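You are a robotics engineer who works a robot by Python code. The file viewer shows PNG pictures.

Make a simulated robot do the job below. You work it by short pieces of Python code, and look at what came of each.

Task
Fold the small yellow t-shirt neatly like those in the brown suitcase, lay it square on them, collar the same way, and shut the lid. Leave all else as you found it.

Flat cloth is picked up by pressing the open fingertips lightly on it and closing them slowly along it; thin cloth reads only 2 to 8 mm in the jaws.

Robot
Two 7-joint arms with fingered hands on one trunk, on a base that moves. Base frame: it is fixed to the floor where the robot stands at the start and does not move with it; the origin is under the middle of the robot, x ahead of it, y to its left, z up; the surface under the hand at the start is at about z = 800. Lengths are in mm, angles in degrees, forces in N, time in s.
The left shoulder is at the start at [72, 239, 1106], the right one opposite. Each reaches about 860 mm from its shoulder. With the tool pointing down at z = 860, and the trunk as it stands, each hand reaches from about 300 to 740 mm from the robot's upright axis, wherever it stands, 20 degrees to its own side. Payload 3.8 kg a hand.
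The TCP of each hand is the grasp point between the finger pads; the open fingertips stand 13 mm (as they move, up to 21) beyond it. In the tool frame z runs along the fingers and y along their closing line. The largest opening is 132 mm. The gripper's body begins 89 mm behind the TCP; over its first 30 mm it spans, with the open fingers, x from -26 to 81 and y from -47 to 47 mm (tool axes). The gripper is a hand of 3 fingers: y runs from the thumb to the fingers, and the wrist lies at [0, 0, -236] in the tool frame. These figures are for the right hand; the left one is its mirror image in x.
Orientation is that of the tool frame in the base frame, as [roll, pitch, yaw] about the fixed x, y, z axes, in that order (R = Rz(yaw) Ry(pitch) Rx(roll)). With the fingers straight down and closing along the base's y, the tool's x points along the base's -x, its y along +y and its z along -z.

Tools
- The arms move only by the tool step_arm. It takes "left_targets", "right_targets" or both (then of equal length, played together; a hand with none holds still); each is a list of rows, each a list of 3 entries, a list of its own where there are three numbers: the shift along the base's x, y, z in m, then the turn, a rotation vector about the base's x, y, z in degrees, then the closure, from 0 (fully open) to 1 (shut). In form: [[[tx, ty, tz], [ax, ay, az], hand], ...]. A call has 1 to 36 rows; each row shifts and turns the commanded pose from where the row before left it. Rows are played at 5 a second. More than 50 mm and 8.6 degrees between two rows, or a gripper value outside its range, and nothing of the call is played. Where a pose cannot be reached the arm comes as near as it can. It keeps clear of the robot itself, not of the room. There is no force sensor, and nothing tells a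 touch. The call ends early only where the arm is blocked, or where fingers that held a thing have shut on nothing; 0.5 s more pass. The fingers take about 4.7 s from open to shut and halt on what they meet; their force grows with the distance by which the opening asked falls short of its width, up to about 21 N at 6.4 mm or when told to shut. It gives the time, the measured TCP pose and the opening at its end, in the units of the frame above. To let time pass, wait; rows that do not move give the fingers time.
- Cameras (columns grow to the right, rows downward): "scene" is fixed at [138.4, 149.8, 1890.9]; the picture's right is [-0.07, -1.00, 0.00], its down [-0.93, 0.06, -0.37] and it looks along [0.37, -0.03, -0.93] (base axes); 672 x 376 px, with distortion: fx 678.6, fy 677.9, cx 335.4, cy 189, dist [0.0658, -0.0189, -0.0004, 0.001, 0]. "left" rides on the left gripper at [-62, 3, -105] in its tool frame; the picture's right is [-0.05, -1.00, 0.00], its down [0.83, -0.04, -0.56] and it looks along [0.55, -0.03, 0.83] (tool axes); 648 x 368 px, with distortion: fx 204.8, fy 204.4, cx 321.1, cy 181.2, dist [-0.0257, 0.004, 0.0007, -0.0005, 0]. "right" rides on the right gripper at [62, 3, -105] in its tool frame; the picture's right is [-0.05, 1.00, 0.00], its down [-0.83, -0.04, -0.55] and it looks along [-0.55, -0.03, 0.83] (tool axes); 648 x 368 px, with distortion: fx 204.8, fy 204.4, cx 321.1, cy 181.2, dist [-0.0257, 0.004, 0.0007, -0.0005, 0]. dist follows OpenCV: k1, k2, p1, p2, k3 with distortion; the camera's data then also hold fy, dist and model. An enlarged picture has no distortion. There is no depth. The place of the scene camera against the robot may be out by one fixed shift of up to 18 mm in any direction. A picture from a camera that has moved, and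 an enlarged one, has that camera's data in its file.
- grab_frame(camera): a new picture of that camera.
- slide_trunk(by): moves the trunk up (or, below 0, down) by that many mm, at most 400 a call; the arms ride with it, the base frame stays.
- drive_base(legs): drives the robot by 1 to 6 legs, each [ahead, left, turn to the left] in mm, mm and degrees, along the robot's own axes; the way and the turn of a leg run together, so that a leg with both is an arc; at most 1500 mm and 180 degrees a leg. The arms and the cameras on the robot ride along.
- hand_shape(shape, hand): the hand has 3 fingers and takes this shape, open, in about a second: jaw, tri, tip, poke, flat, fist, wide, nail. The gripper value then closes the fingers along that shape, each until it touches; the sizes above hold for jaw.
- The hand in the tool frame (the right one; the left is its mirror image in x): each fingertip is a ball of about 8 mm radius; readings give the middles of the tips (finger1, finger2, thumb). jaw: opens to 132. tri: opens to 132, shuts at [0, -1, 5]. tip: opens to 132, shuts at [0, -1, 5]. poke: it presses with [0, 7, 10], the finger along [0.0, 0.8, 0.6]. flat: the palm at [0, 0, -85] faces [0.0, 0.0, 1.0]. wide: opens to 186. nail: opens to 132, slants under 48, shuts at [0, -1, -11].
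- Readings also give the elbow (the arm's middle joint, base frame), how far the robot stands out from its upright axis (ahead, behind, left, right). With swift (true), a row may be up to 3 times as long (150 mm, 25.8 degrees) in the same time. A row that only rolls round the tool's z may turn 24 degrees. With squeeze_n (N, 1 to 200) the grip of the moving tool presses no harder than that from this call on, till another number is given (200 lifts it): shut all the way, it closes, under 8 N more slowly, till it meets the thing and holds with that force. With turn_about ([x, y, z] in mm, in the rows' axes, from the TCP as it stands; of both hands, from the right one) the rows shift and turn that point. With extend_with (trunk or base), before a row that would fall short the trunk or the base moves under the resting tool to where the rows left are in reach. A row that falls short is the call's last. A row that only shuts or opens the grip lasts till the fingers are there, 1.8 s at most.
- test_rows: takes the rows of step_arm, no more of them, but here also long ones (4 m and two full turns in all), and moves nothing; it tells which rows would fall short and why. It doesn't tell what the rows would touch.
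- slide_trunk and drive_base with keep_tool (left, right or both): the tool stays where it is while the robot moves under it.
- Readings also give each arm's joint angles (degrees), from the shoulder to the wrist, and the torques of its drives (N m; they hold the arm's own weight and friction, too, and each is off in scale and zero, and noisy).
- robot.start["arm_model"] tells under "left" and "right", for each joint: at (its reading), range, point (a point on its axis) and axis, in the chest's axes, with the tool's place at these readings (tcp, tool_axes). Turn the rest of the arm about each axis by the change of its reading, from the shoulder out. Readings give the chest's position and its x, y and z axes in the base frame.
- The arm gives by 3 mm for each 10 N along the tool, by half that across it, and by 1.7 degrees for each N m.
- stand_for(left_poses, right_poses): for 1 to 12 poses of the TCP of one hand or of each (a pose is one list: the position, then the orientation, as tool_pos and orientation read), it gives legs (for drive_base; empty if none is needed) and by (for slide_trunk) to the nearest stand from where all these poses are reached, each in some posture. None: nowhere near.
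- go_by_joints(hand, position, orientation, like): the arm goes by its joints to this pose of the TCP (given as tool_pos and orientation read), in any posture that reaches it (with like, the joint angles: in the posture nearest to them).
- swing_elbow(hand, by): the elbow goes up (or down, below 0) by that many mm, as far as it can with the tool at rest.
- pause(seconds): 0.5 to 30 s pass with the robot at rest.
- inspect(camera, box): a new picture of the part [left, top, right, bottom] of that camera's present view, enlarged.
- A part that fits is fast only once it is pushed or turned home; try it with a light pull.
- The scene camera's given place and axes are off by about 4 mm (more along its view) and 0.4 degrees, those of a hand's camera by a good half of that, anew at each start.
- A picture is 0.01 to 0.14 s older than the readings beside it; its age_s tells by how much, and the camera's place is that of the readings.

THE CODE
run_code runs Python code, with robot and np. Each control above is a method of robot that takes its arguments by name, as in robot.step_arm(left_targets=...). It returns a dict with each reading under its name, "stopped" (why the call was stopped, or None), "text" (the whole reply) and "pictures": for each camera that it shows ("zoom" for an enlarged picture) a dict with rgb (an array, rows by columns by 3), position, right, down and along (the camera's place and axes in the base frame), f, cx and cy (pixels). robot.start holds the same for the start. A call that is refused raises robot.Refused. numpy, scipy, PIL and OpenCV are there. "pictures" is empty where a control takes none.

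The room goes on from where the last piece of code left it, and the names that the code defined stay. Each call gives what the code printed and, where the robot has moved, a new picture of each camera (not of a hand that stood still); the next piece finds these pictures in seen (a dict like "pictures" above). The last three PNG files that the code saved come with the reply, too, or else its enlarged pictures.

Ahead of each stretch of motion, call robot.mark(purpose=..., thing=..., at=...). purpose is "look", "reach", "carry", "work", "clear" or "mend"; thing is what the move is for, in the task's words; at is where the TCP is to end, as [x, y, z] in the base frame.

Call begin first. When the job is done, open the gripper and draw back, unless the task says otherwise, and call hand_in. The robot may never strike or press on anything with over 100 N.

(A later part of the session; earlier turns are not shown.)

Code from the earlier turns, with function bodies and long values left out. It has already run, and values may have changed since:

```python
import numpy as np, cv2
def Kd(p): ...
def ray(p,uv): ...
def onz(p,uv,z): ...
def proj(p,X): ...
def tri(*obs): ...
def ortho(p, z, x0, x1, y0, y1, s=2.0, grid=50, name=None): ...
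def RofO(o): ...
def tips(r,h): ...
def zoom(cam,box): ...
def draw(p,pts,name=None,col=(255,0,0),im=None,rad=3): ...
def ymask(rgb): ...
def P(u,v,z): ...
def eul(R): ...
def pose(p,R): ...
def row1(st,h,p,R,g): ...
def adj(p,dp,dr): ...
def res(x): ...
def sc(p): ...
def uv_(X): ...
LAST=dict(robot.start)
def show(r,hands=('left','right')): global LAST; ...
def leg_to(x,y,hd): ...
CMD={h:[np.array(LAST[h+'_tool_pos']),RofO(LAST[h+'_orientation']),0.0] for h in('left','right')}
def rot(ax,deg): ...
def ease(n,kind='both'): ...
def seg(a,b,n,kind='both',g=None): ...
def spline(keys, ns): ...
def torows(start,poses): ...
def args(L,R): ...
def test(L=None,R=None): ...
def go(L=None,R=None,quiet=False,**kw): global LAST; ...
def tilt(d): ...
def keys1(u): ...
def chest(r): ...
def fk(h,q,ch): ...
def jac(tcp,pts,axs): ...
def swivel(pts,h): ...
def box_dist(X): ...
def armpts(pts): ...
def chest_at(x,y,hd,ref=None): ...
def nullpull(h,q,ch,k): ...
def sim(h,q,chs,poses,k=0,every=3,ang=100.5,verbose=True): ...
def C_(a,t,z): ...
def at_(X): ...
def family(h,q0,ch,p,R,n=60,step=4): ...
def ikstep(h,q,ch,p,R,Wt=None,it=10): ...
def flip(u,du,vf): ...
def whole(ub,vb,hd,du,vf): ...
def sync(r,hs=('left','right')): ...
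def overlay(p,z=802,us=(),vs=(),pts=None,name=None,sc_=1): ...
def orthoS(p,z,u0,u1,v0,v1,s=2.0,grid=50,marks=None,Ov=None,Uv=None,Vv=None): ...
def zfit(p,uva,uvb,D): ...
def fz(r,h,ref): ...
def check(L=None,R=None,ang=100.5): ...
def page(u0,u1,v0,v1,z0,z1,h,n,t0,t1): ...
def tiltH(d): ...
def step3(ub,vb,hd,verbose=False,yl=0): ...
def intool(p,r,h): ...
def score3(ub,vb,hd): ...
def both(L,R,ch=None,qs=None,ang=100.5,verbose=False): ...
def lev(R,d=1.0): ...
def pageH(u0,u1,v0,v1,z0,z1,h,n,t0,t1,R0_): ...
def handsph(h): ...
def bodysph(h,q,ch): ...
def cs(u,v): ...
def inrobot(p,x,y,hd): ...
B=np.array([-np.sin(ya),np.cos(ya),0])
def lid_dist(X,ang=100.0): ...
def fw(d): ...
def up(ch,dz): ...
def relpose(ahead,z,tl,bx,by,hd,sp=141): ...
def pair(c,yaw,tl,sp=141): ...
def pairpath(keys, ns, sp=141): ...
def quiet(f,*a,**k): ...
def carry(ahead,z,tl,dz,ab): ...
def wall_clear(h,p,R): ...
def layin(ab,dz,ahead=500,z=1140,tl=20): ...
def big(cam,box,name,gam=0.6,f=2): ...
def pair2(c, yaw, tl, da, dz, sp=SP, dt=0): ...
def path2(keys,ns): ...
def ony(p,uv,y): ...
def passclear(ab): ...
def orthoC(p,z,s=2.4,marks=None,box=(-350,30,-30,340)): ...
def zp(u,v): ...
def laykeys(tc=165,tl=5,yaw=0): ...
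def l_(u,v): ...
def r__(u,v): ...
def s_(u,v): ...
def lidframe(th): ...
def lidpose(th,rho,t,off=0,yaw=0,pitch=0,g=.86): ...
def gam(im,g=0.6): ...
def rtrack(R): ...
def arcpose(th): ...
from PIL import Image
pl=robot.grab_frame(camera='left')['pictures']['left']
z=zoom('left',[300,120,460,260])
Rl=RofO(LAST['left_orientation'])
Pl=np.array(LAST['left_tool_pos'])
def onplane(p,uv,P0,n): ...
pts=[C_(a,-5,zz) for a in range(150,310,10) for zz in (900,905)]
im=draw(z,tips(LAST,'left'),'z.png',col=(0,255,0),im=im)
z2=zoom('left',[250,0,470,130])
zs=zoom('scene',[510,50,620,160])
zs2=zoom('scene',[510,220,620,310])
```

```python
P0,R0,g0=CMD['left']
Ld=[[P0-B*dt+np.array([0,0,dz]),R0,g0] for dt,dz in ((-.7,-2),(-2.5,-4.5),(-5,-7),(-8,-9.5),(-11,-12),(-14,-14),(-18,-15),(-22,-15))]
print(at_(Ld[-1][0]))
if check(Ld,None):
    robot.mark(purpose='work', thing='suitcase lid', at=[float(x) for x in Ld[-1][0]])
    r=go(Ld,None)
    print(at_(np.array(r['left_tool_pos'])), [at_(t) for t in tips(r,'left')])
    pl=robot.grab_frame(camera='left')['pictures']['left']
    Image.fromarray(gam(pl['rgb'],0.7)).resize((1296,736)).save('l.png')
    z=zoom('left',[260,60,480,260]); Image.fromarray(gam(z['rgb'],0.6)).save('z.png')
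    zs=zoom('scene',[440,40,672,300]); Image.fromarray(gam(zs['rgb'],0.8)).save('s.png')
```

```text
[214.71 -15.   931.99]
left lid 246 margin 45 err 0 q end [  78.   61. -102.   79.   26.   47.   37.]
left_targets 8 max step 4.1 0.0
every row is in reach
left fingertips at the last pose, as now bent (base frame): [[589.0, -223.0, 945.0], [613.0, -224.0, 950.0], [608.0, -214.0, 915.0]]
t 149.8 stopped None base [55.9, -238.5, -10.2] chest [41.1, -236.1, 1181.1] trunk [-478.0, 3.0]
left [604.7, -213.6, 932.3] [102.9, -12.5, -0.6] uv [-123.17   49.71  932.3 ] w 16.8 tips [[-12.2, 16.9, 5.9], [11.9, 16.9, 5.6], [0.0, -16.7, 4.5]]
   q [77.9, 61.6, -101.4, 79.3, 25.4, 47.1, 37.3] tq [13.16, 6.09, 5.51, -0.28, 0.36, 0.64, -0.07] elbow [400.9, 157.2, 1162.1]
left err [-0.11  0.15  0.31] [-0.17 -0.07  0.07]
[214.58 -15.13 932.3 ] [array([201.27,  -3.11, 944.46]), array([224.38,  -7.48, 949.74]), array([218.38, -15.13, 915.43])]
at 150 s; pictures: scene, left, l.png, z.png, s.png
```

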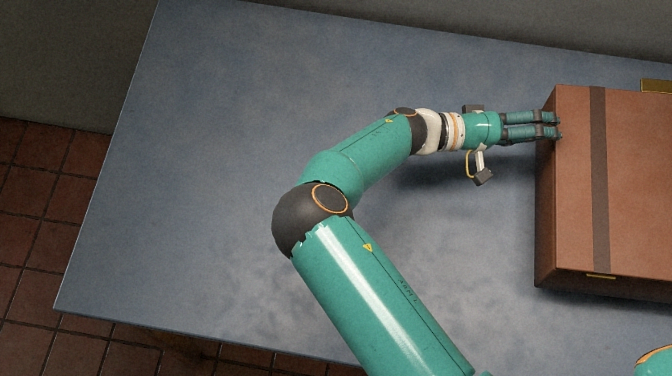

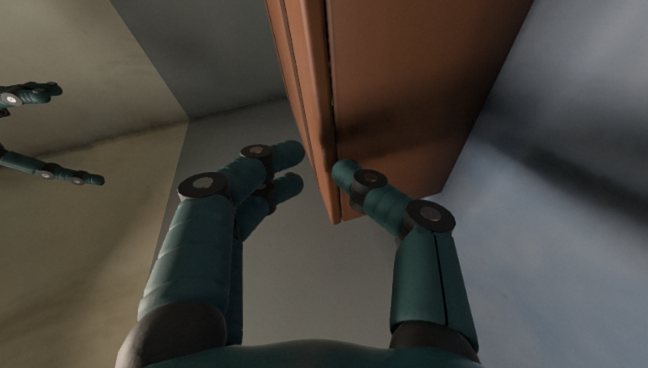

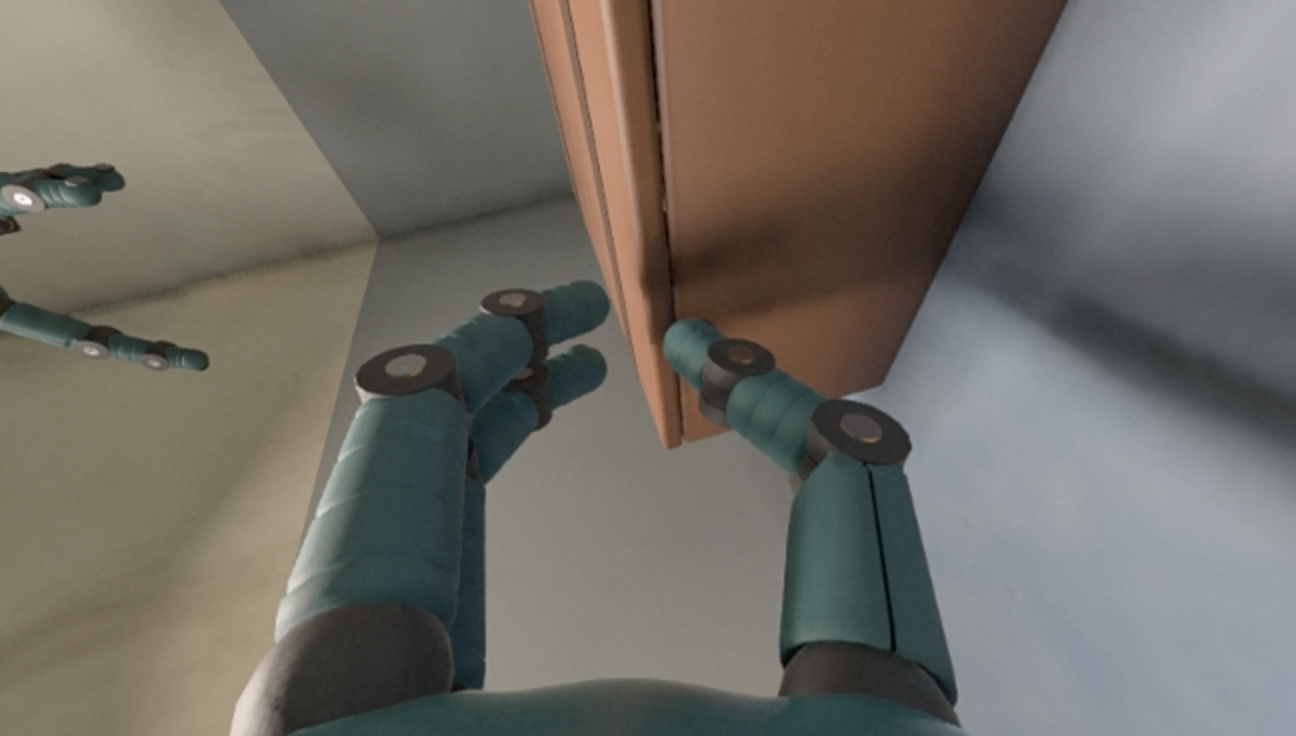

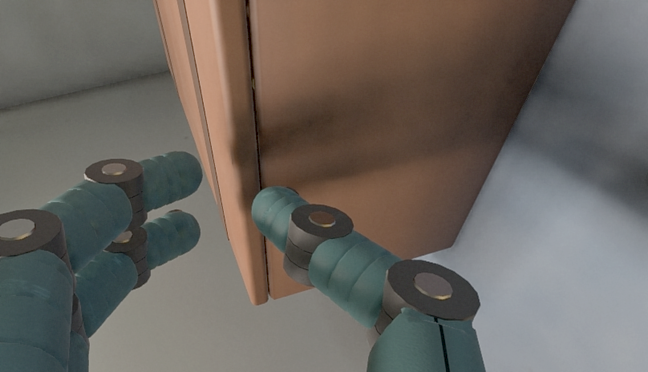

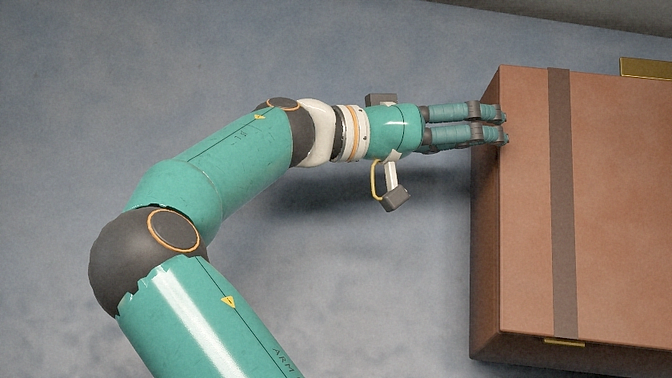

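```python
z=zoom('left',[290,0,400,230]); Image.fromarray(gam(z['rgb'],0.6)).save('z.png')
pr=robot.grab_frame(camera='right')['pictures']['right']
Image.fromarray(gam(pr['rgb'],0.7)).resize((1296,736)).save('r.png')
pl=robot.grab_frame(camera='left')['pictures']['left']
print([at_(onplane(pl,uv,C_(0,4,0),B)) for uv in ((327,2),(333,100),(341,222))])
```

```text
[array([139.88,   4.  , 915.76]), array([181.86,   4.  , 916.62]), array([305.59,   4.  , 918.27])]
at 150 s; pictures: z.png, r.png
```

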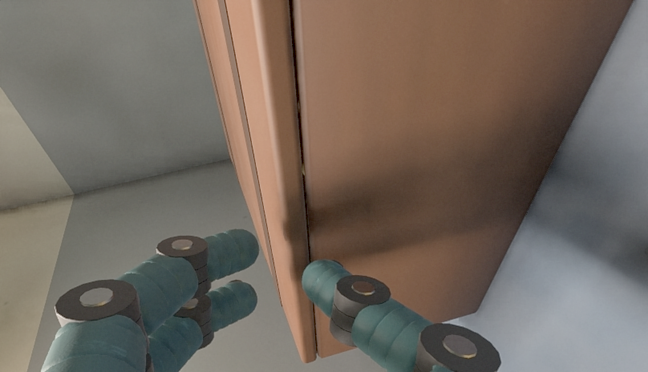

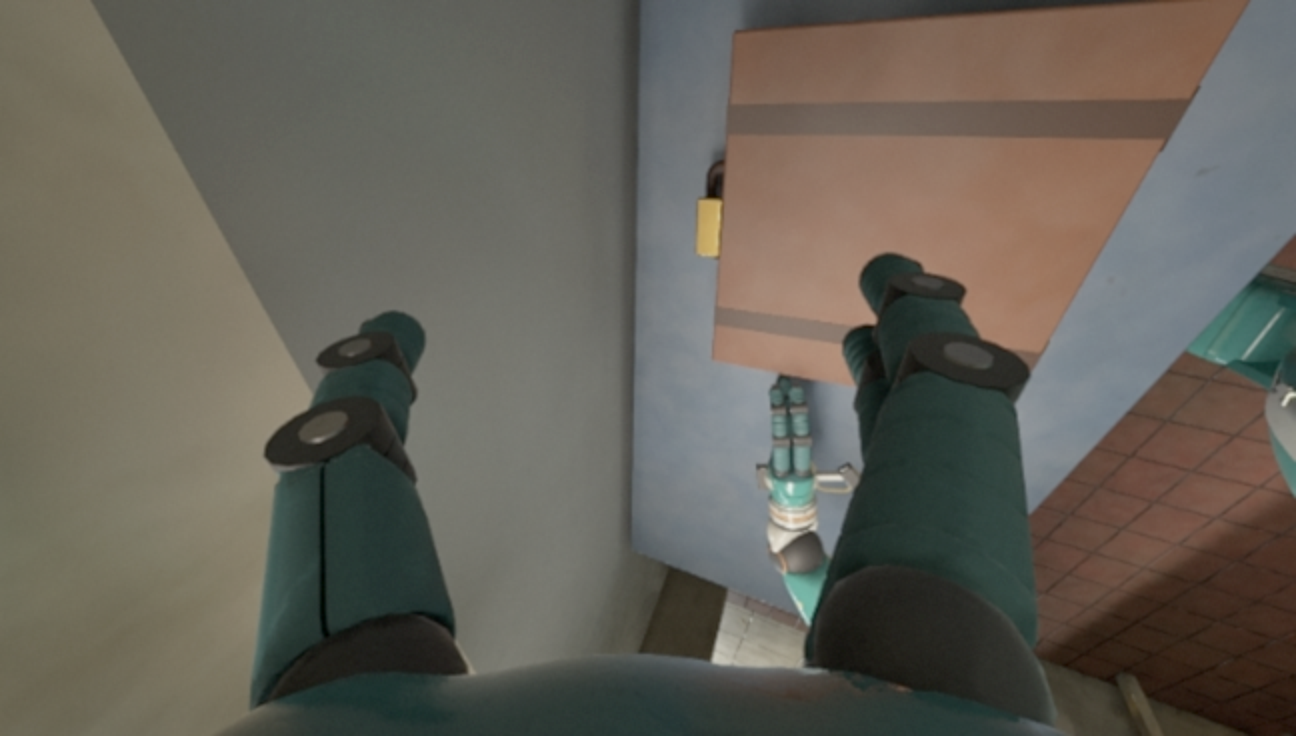

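```python
a0=CMD['left']; b0=[C_(150,-190,1030),a0[1],0.0]
Lc=seg(a0,b0,16)
Lc[0][2]=a0[2];Lc[1][2]=a0[2]
for q in Lc[:5]: print(at_(q[0]),q[2])
if check(Lc,None):
    robot.mark(purpose='clear', thing='suitcase lid', at=[float(x) for x in b0[0]])
    r=go(Lc,None)
    pl=robot.grab_frame(camera='left')['pictures']['left']
    Image.fromarray(gam(pl['rgb'],0.7)).resize((1296,736)).save('l.png')
    zs=zoom('scene',[440,40,672,320]); Image.fromarray(gam(zs['rgb'],0.8)).save('s.png')
    Image.fromarray(robot.start['pictures']['scene']['rgb']).save('start.png')
```

```text
[212.33 -21.45 935.61] 0.87
[209.28 -29.7  940.23] 0.87
[205.66 -39.48 945.71] 0.0
[201.57 -50.55 951.9 ] 0.0
[197.1  -62.64 958.67] 0.0
left lid 249 margin 41 err 0 q end [  83.   88. -106.   84.   17.   67.   46.]
left_targets 16 max step 16.4 0.0
every row is in reach
left fingertips at the last pose, as now bent (base frame): [[558.0, -39.0, 1043.0], [581.0, -40.0, 1048.0], [577.0, -30.0, 1014.0]]
t 153.5 stopped None base [55.9, -238.5, -10.2] chest [40.9, -236.0, 1181.3] trunk [-478.0, 3.0]
left [572.8, -29.0, 1030.4] [102.9, -12.4, -0.6] uv [  52.52  -15.32 1030.4 ] w 132.0 tips [[-12.1, 73.8, 4.6], [11.7, 74.0, 5.7], [0.0, -74.7, 4.1]]
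   q [82.9, 87.8, -105.6, 84.2, 17.1, 67.0, 46.2] tq [9.72, 5.19, 5.41, -1.41, 0.61, 0.48, -0.08] elbow [312.9, 249.9, 1238.0]
left err [-0.59  0.83  0.4 ] [-0.17  0.03  0.07]
at 153 s; pictures: scene, left, l.png, s.png, start.png
```

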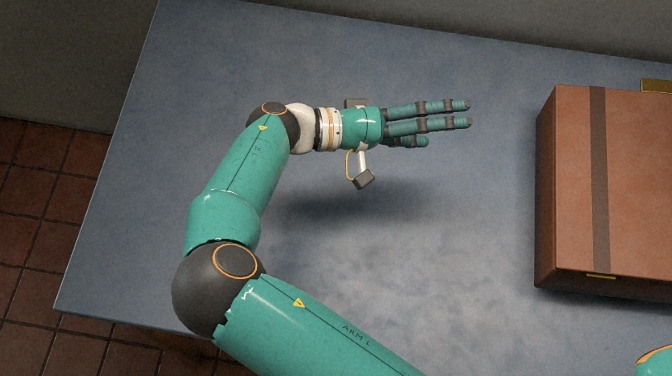

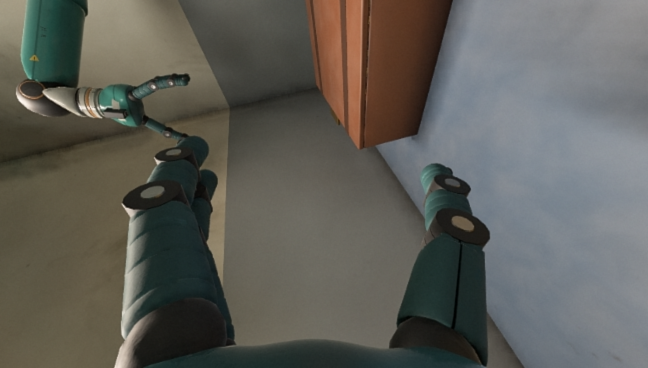

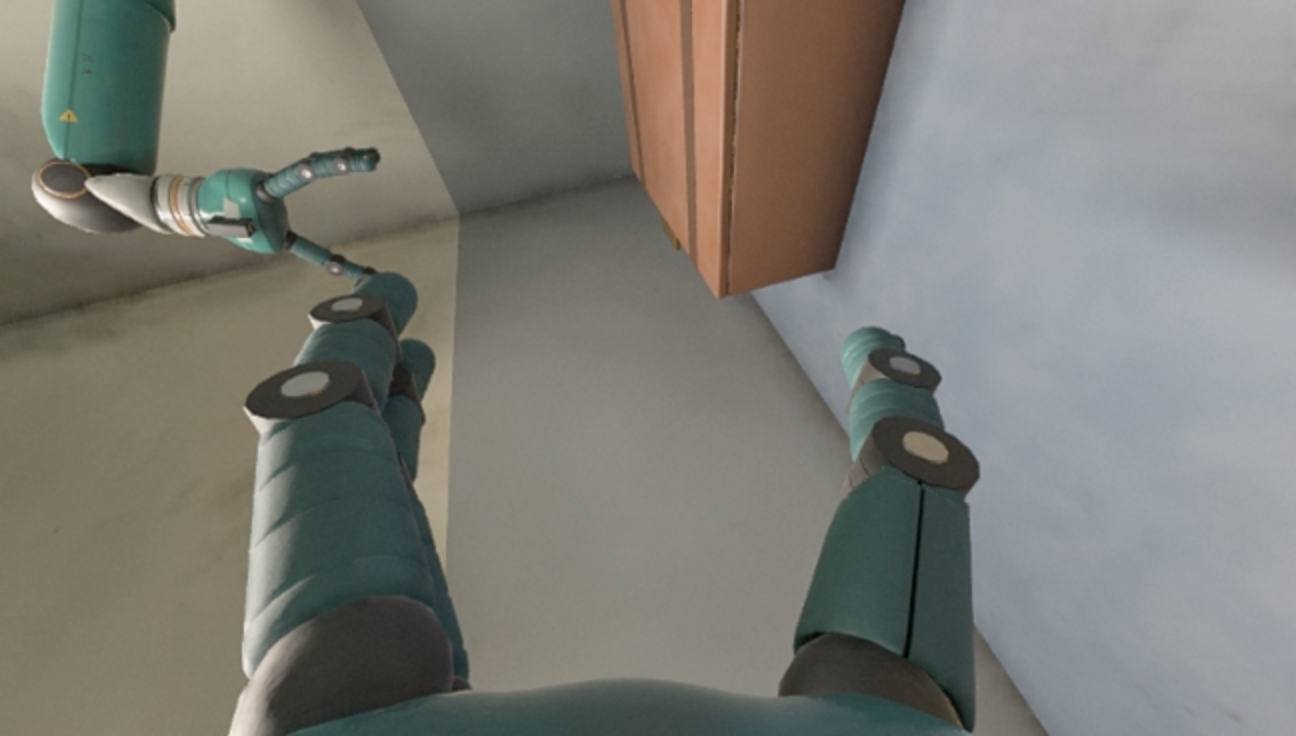

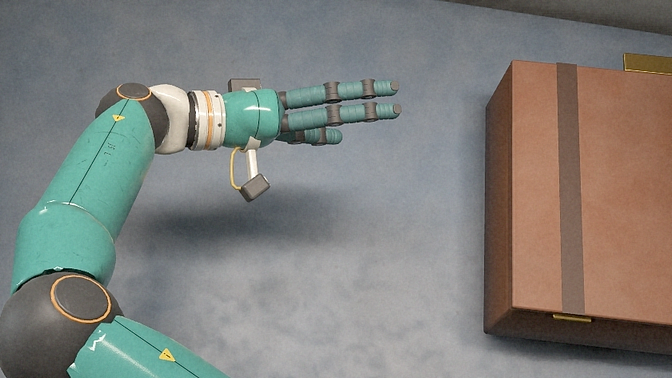

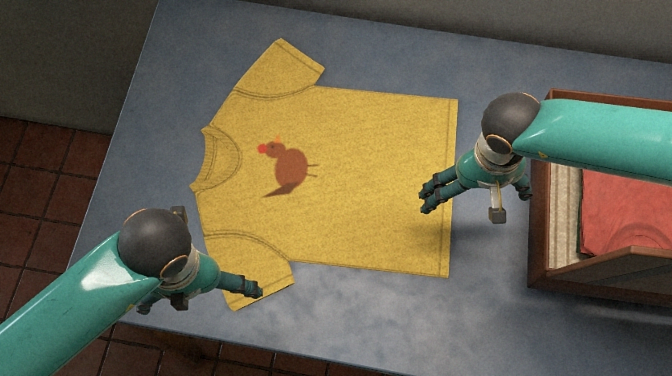

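Request:
hand_in()

```text
Handed in.
```

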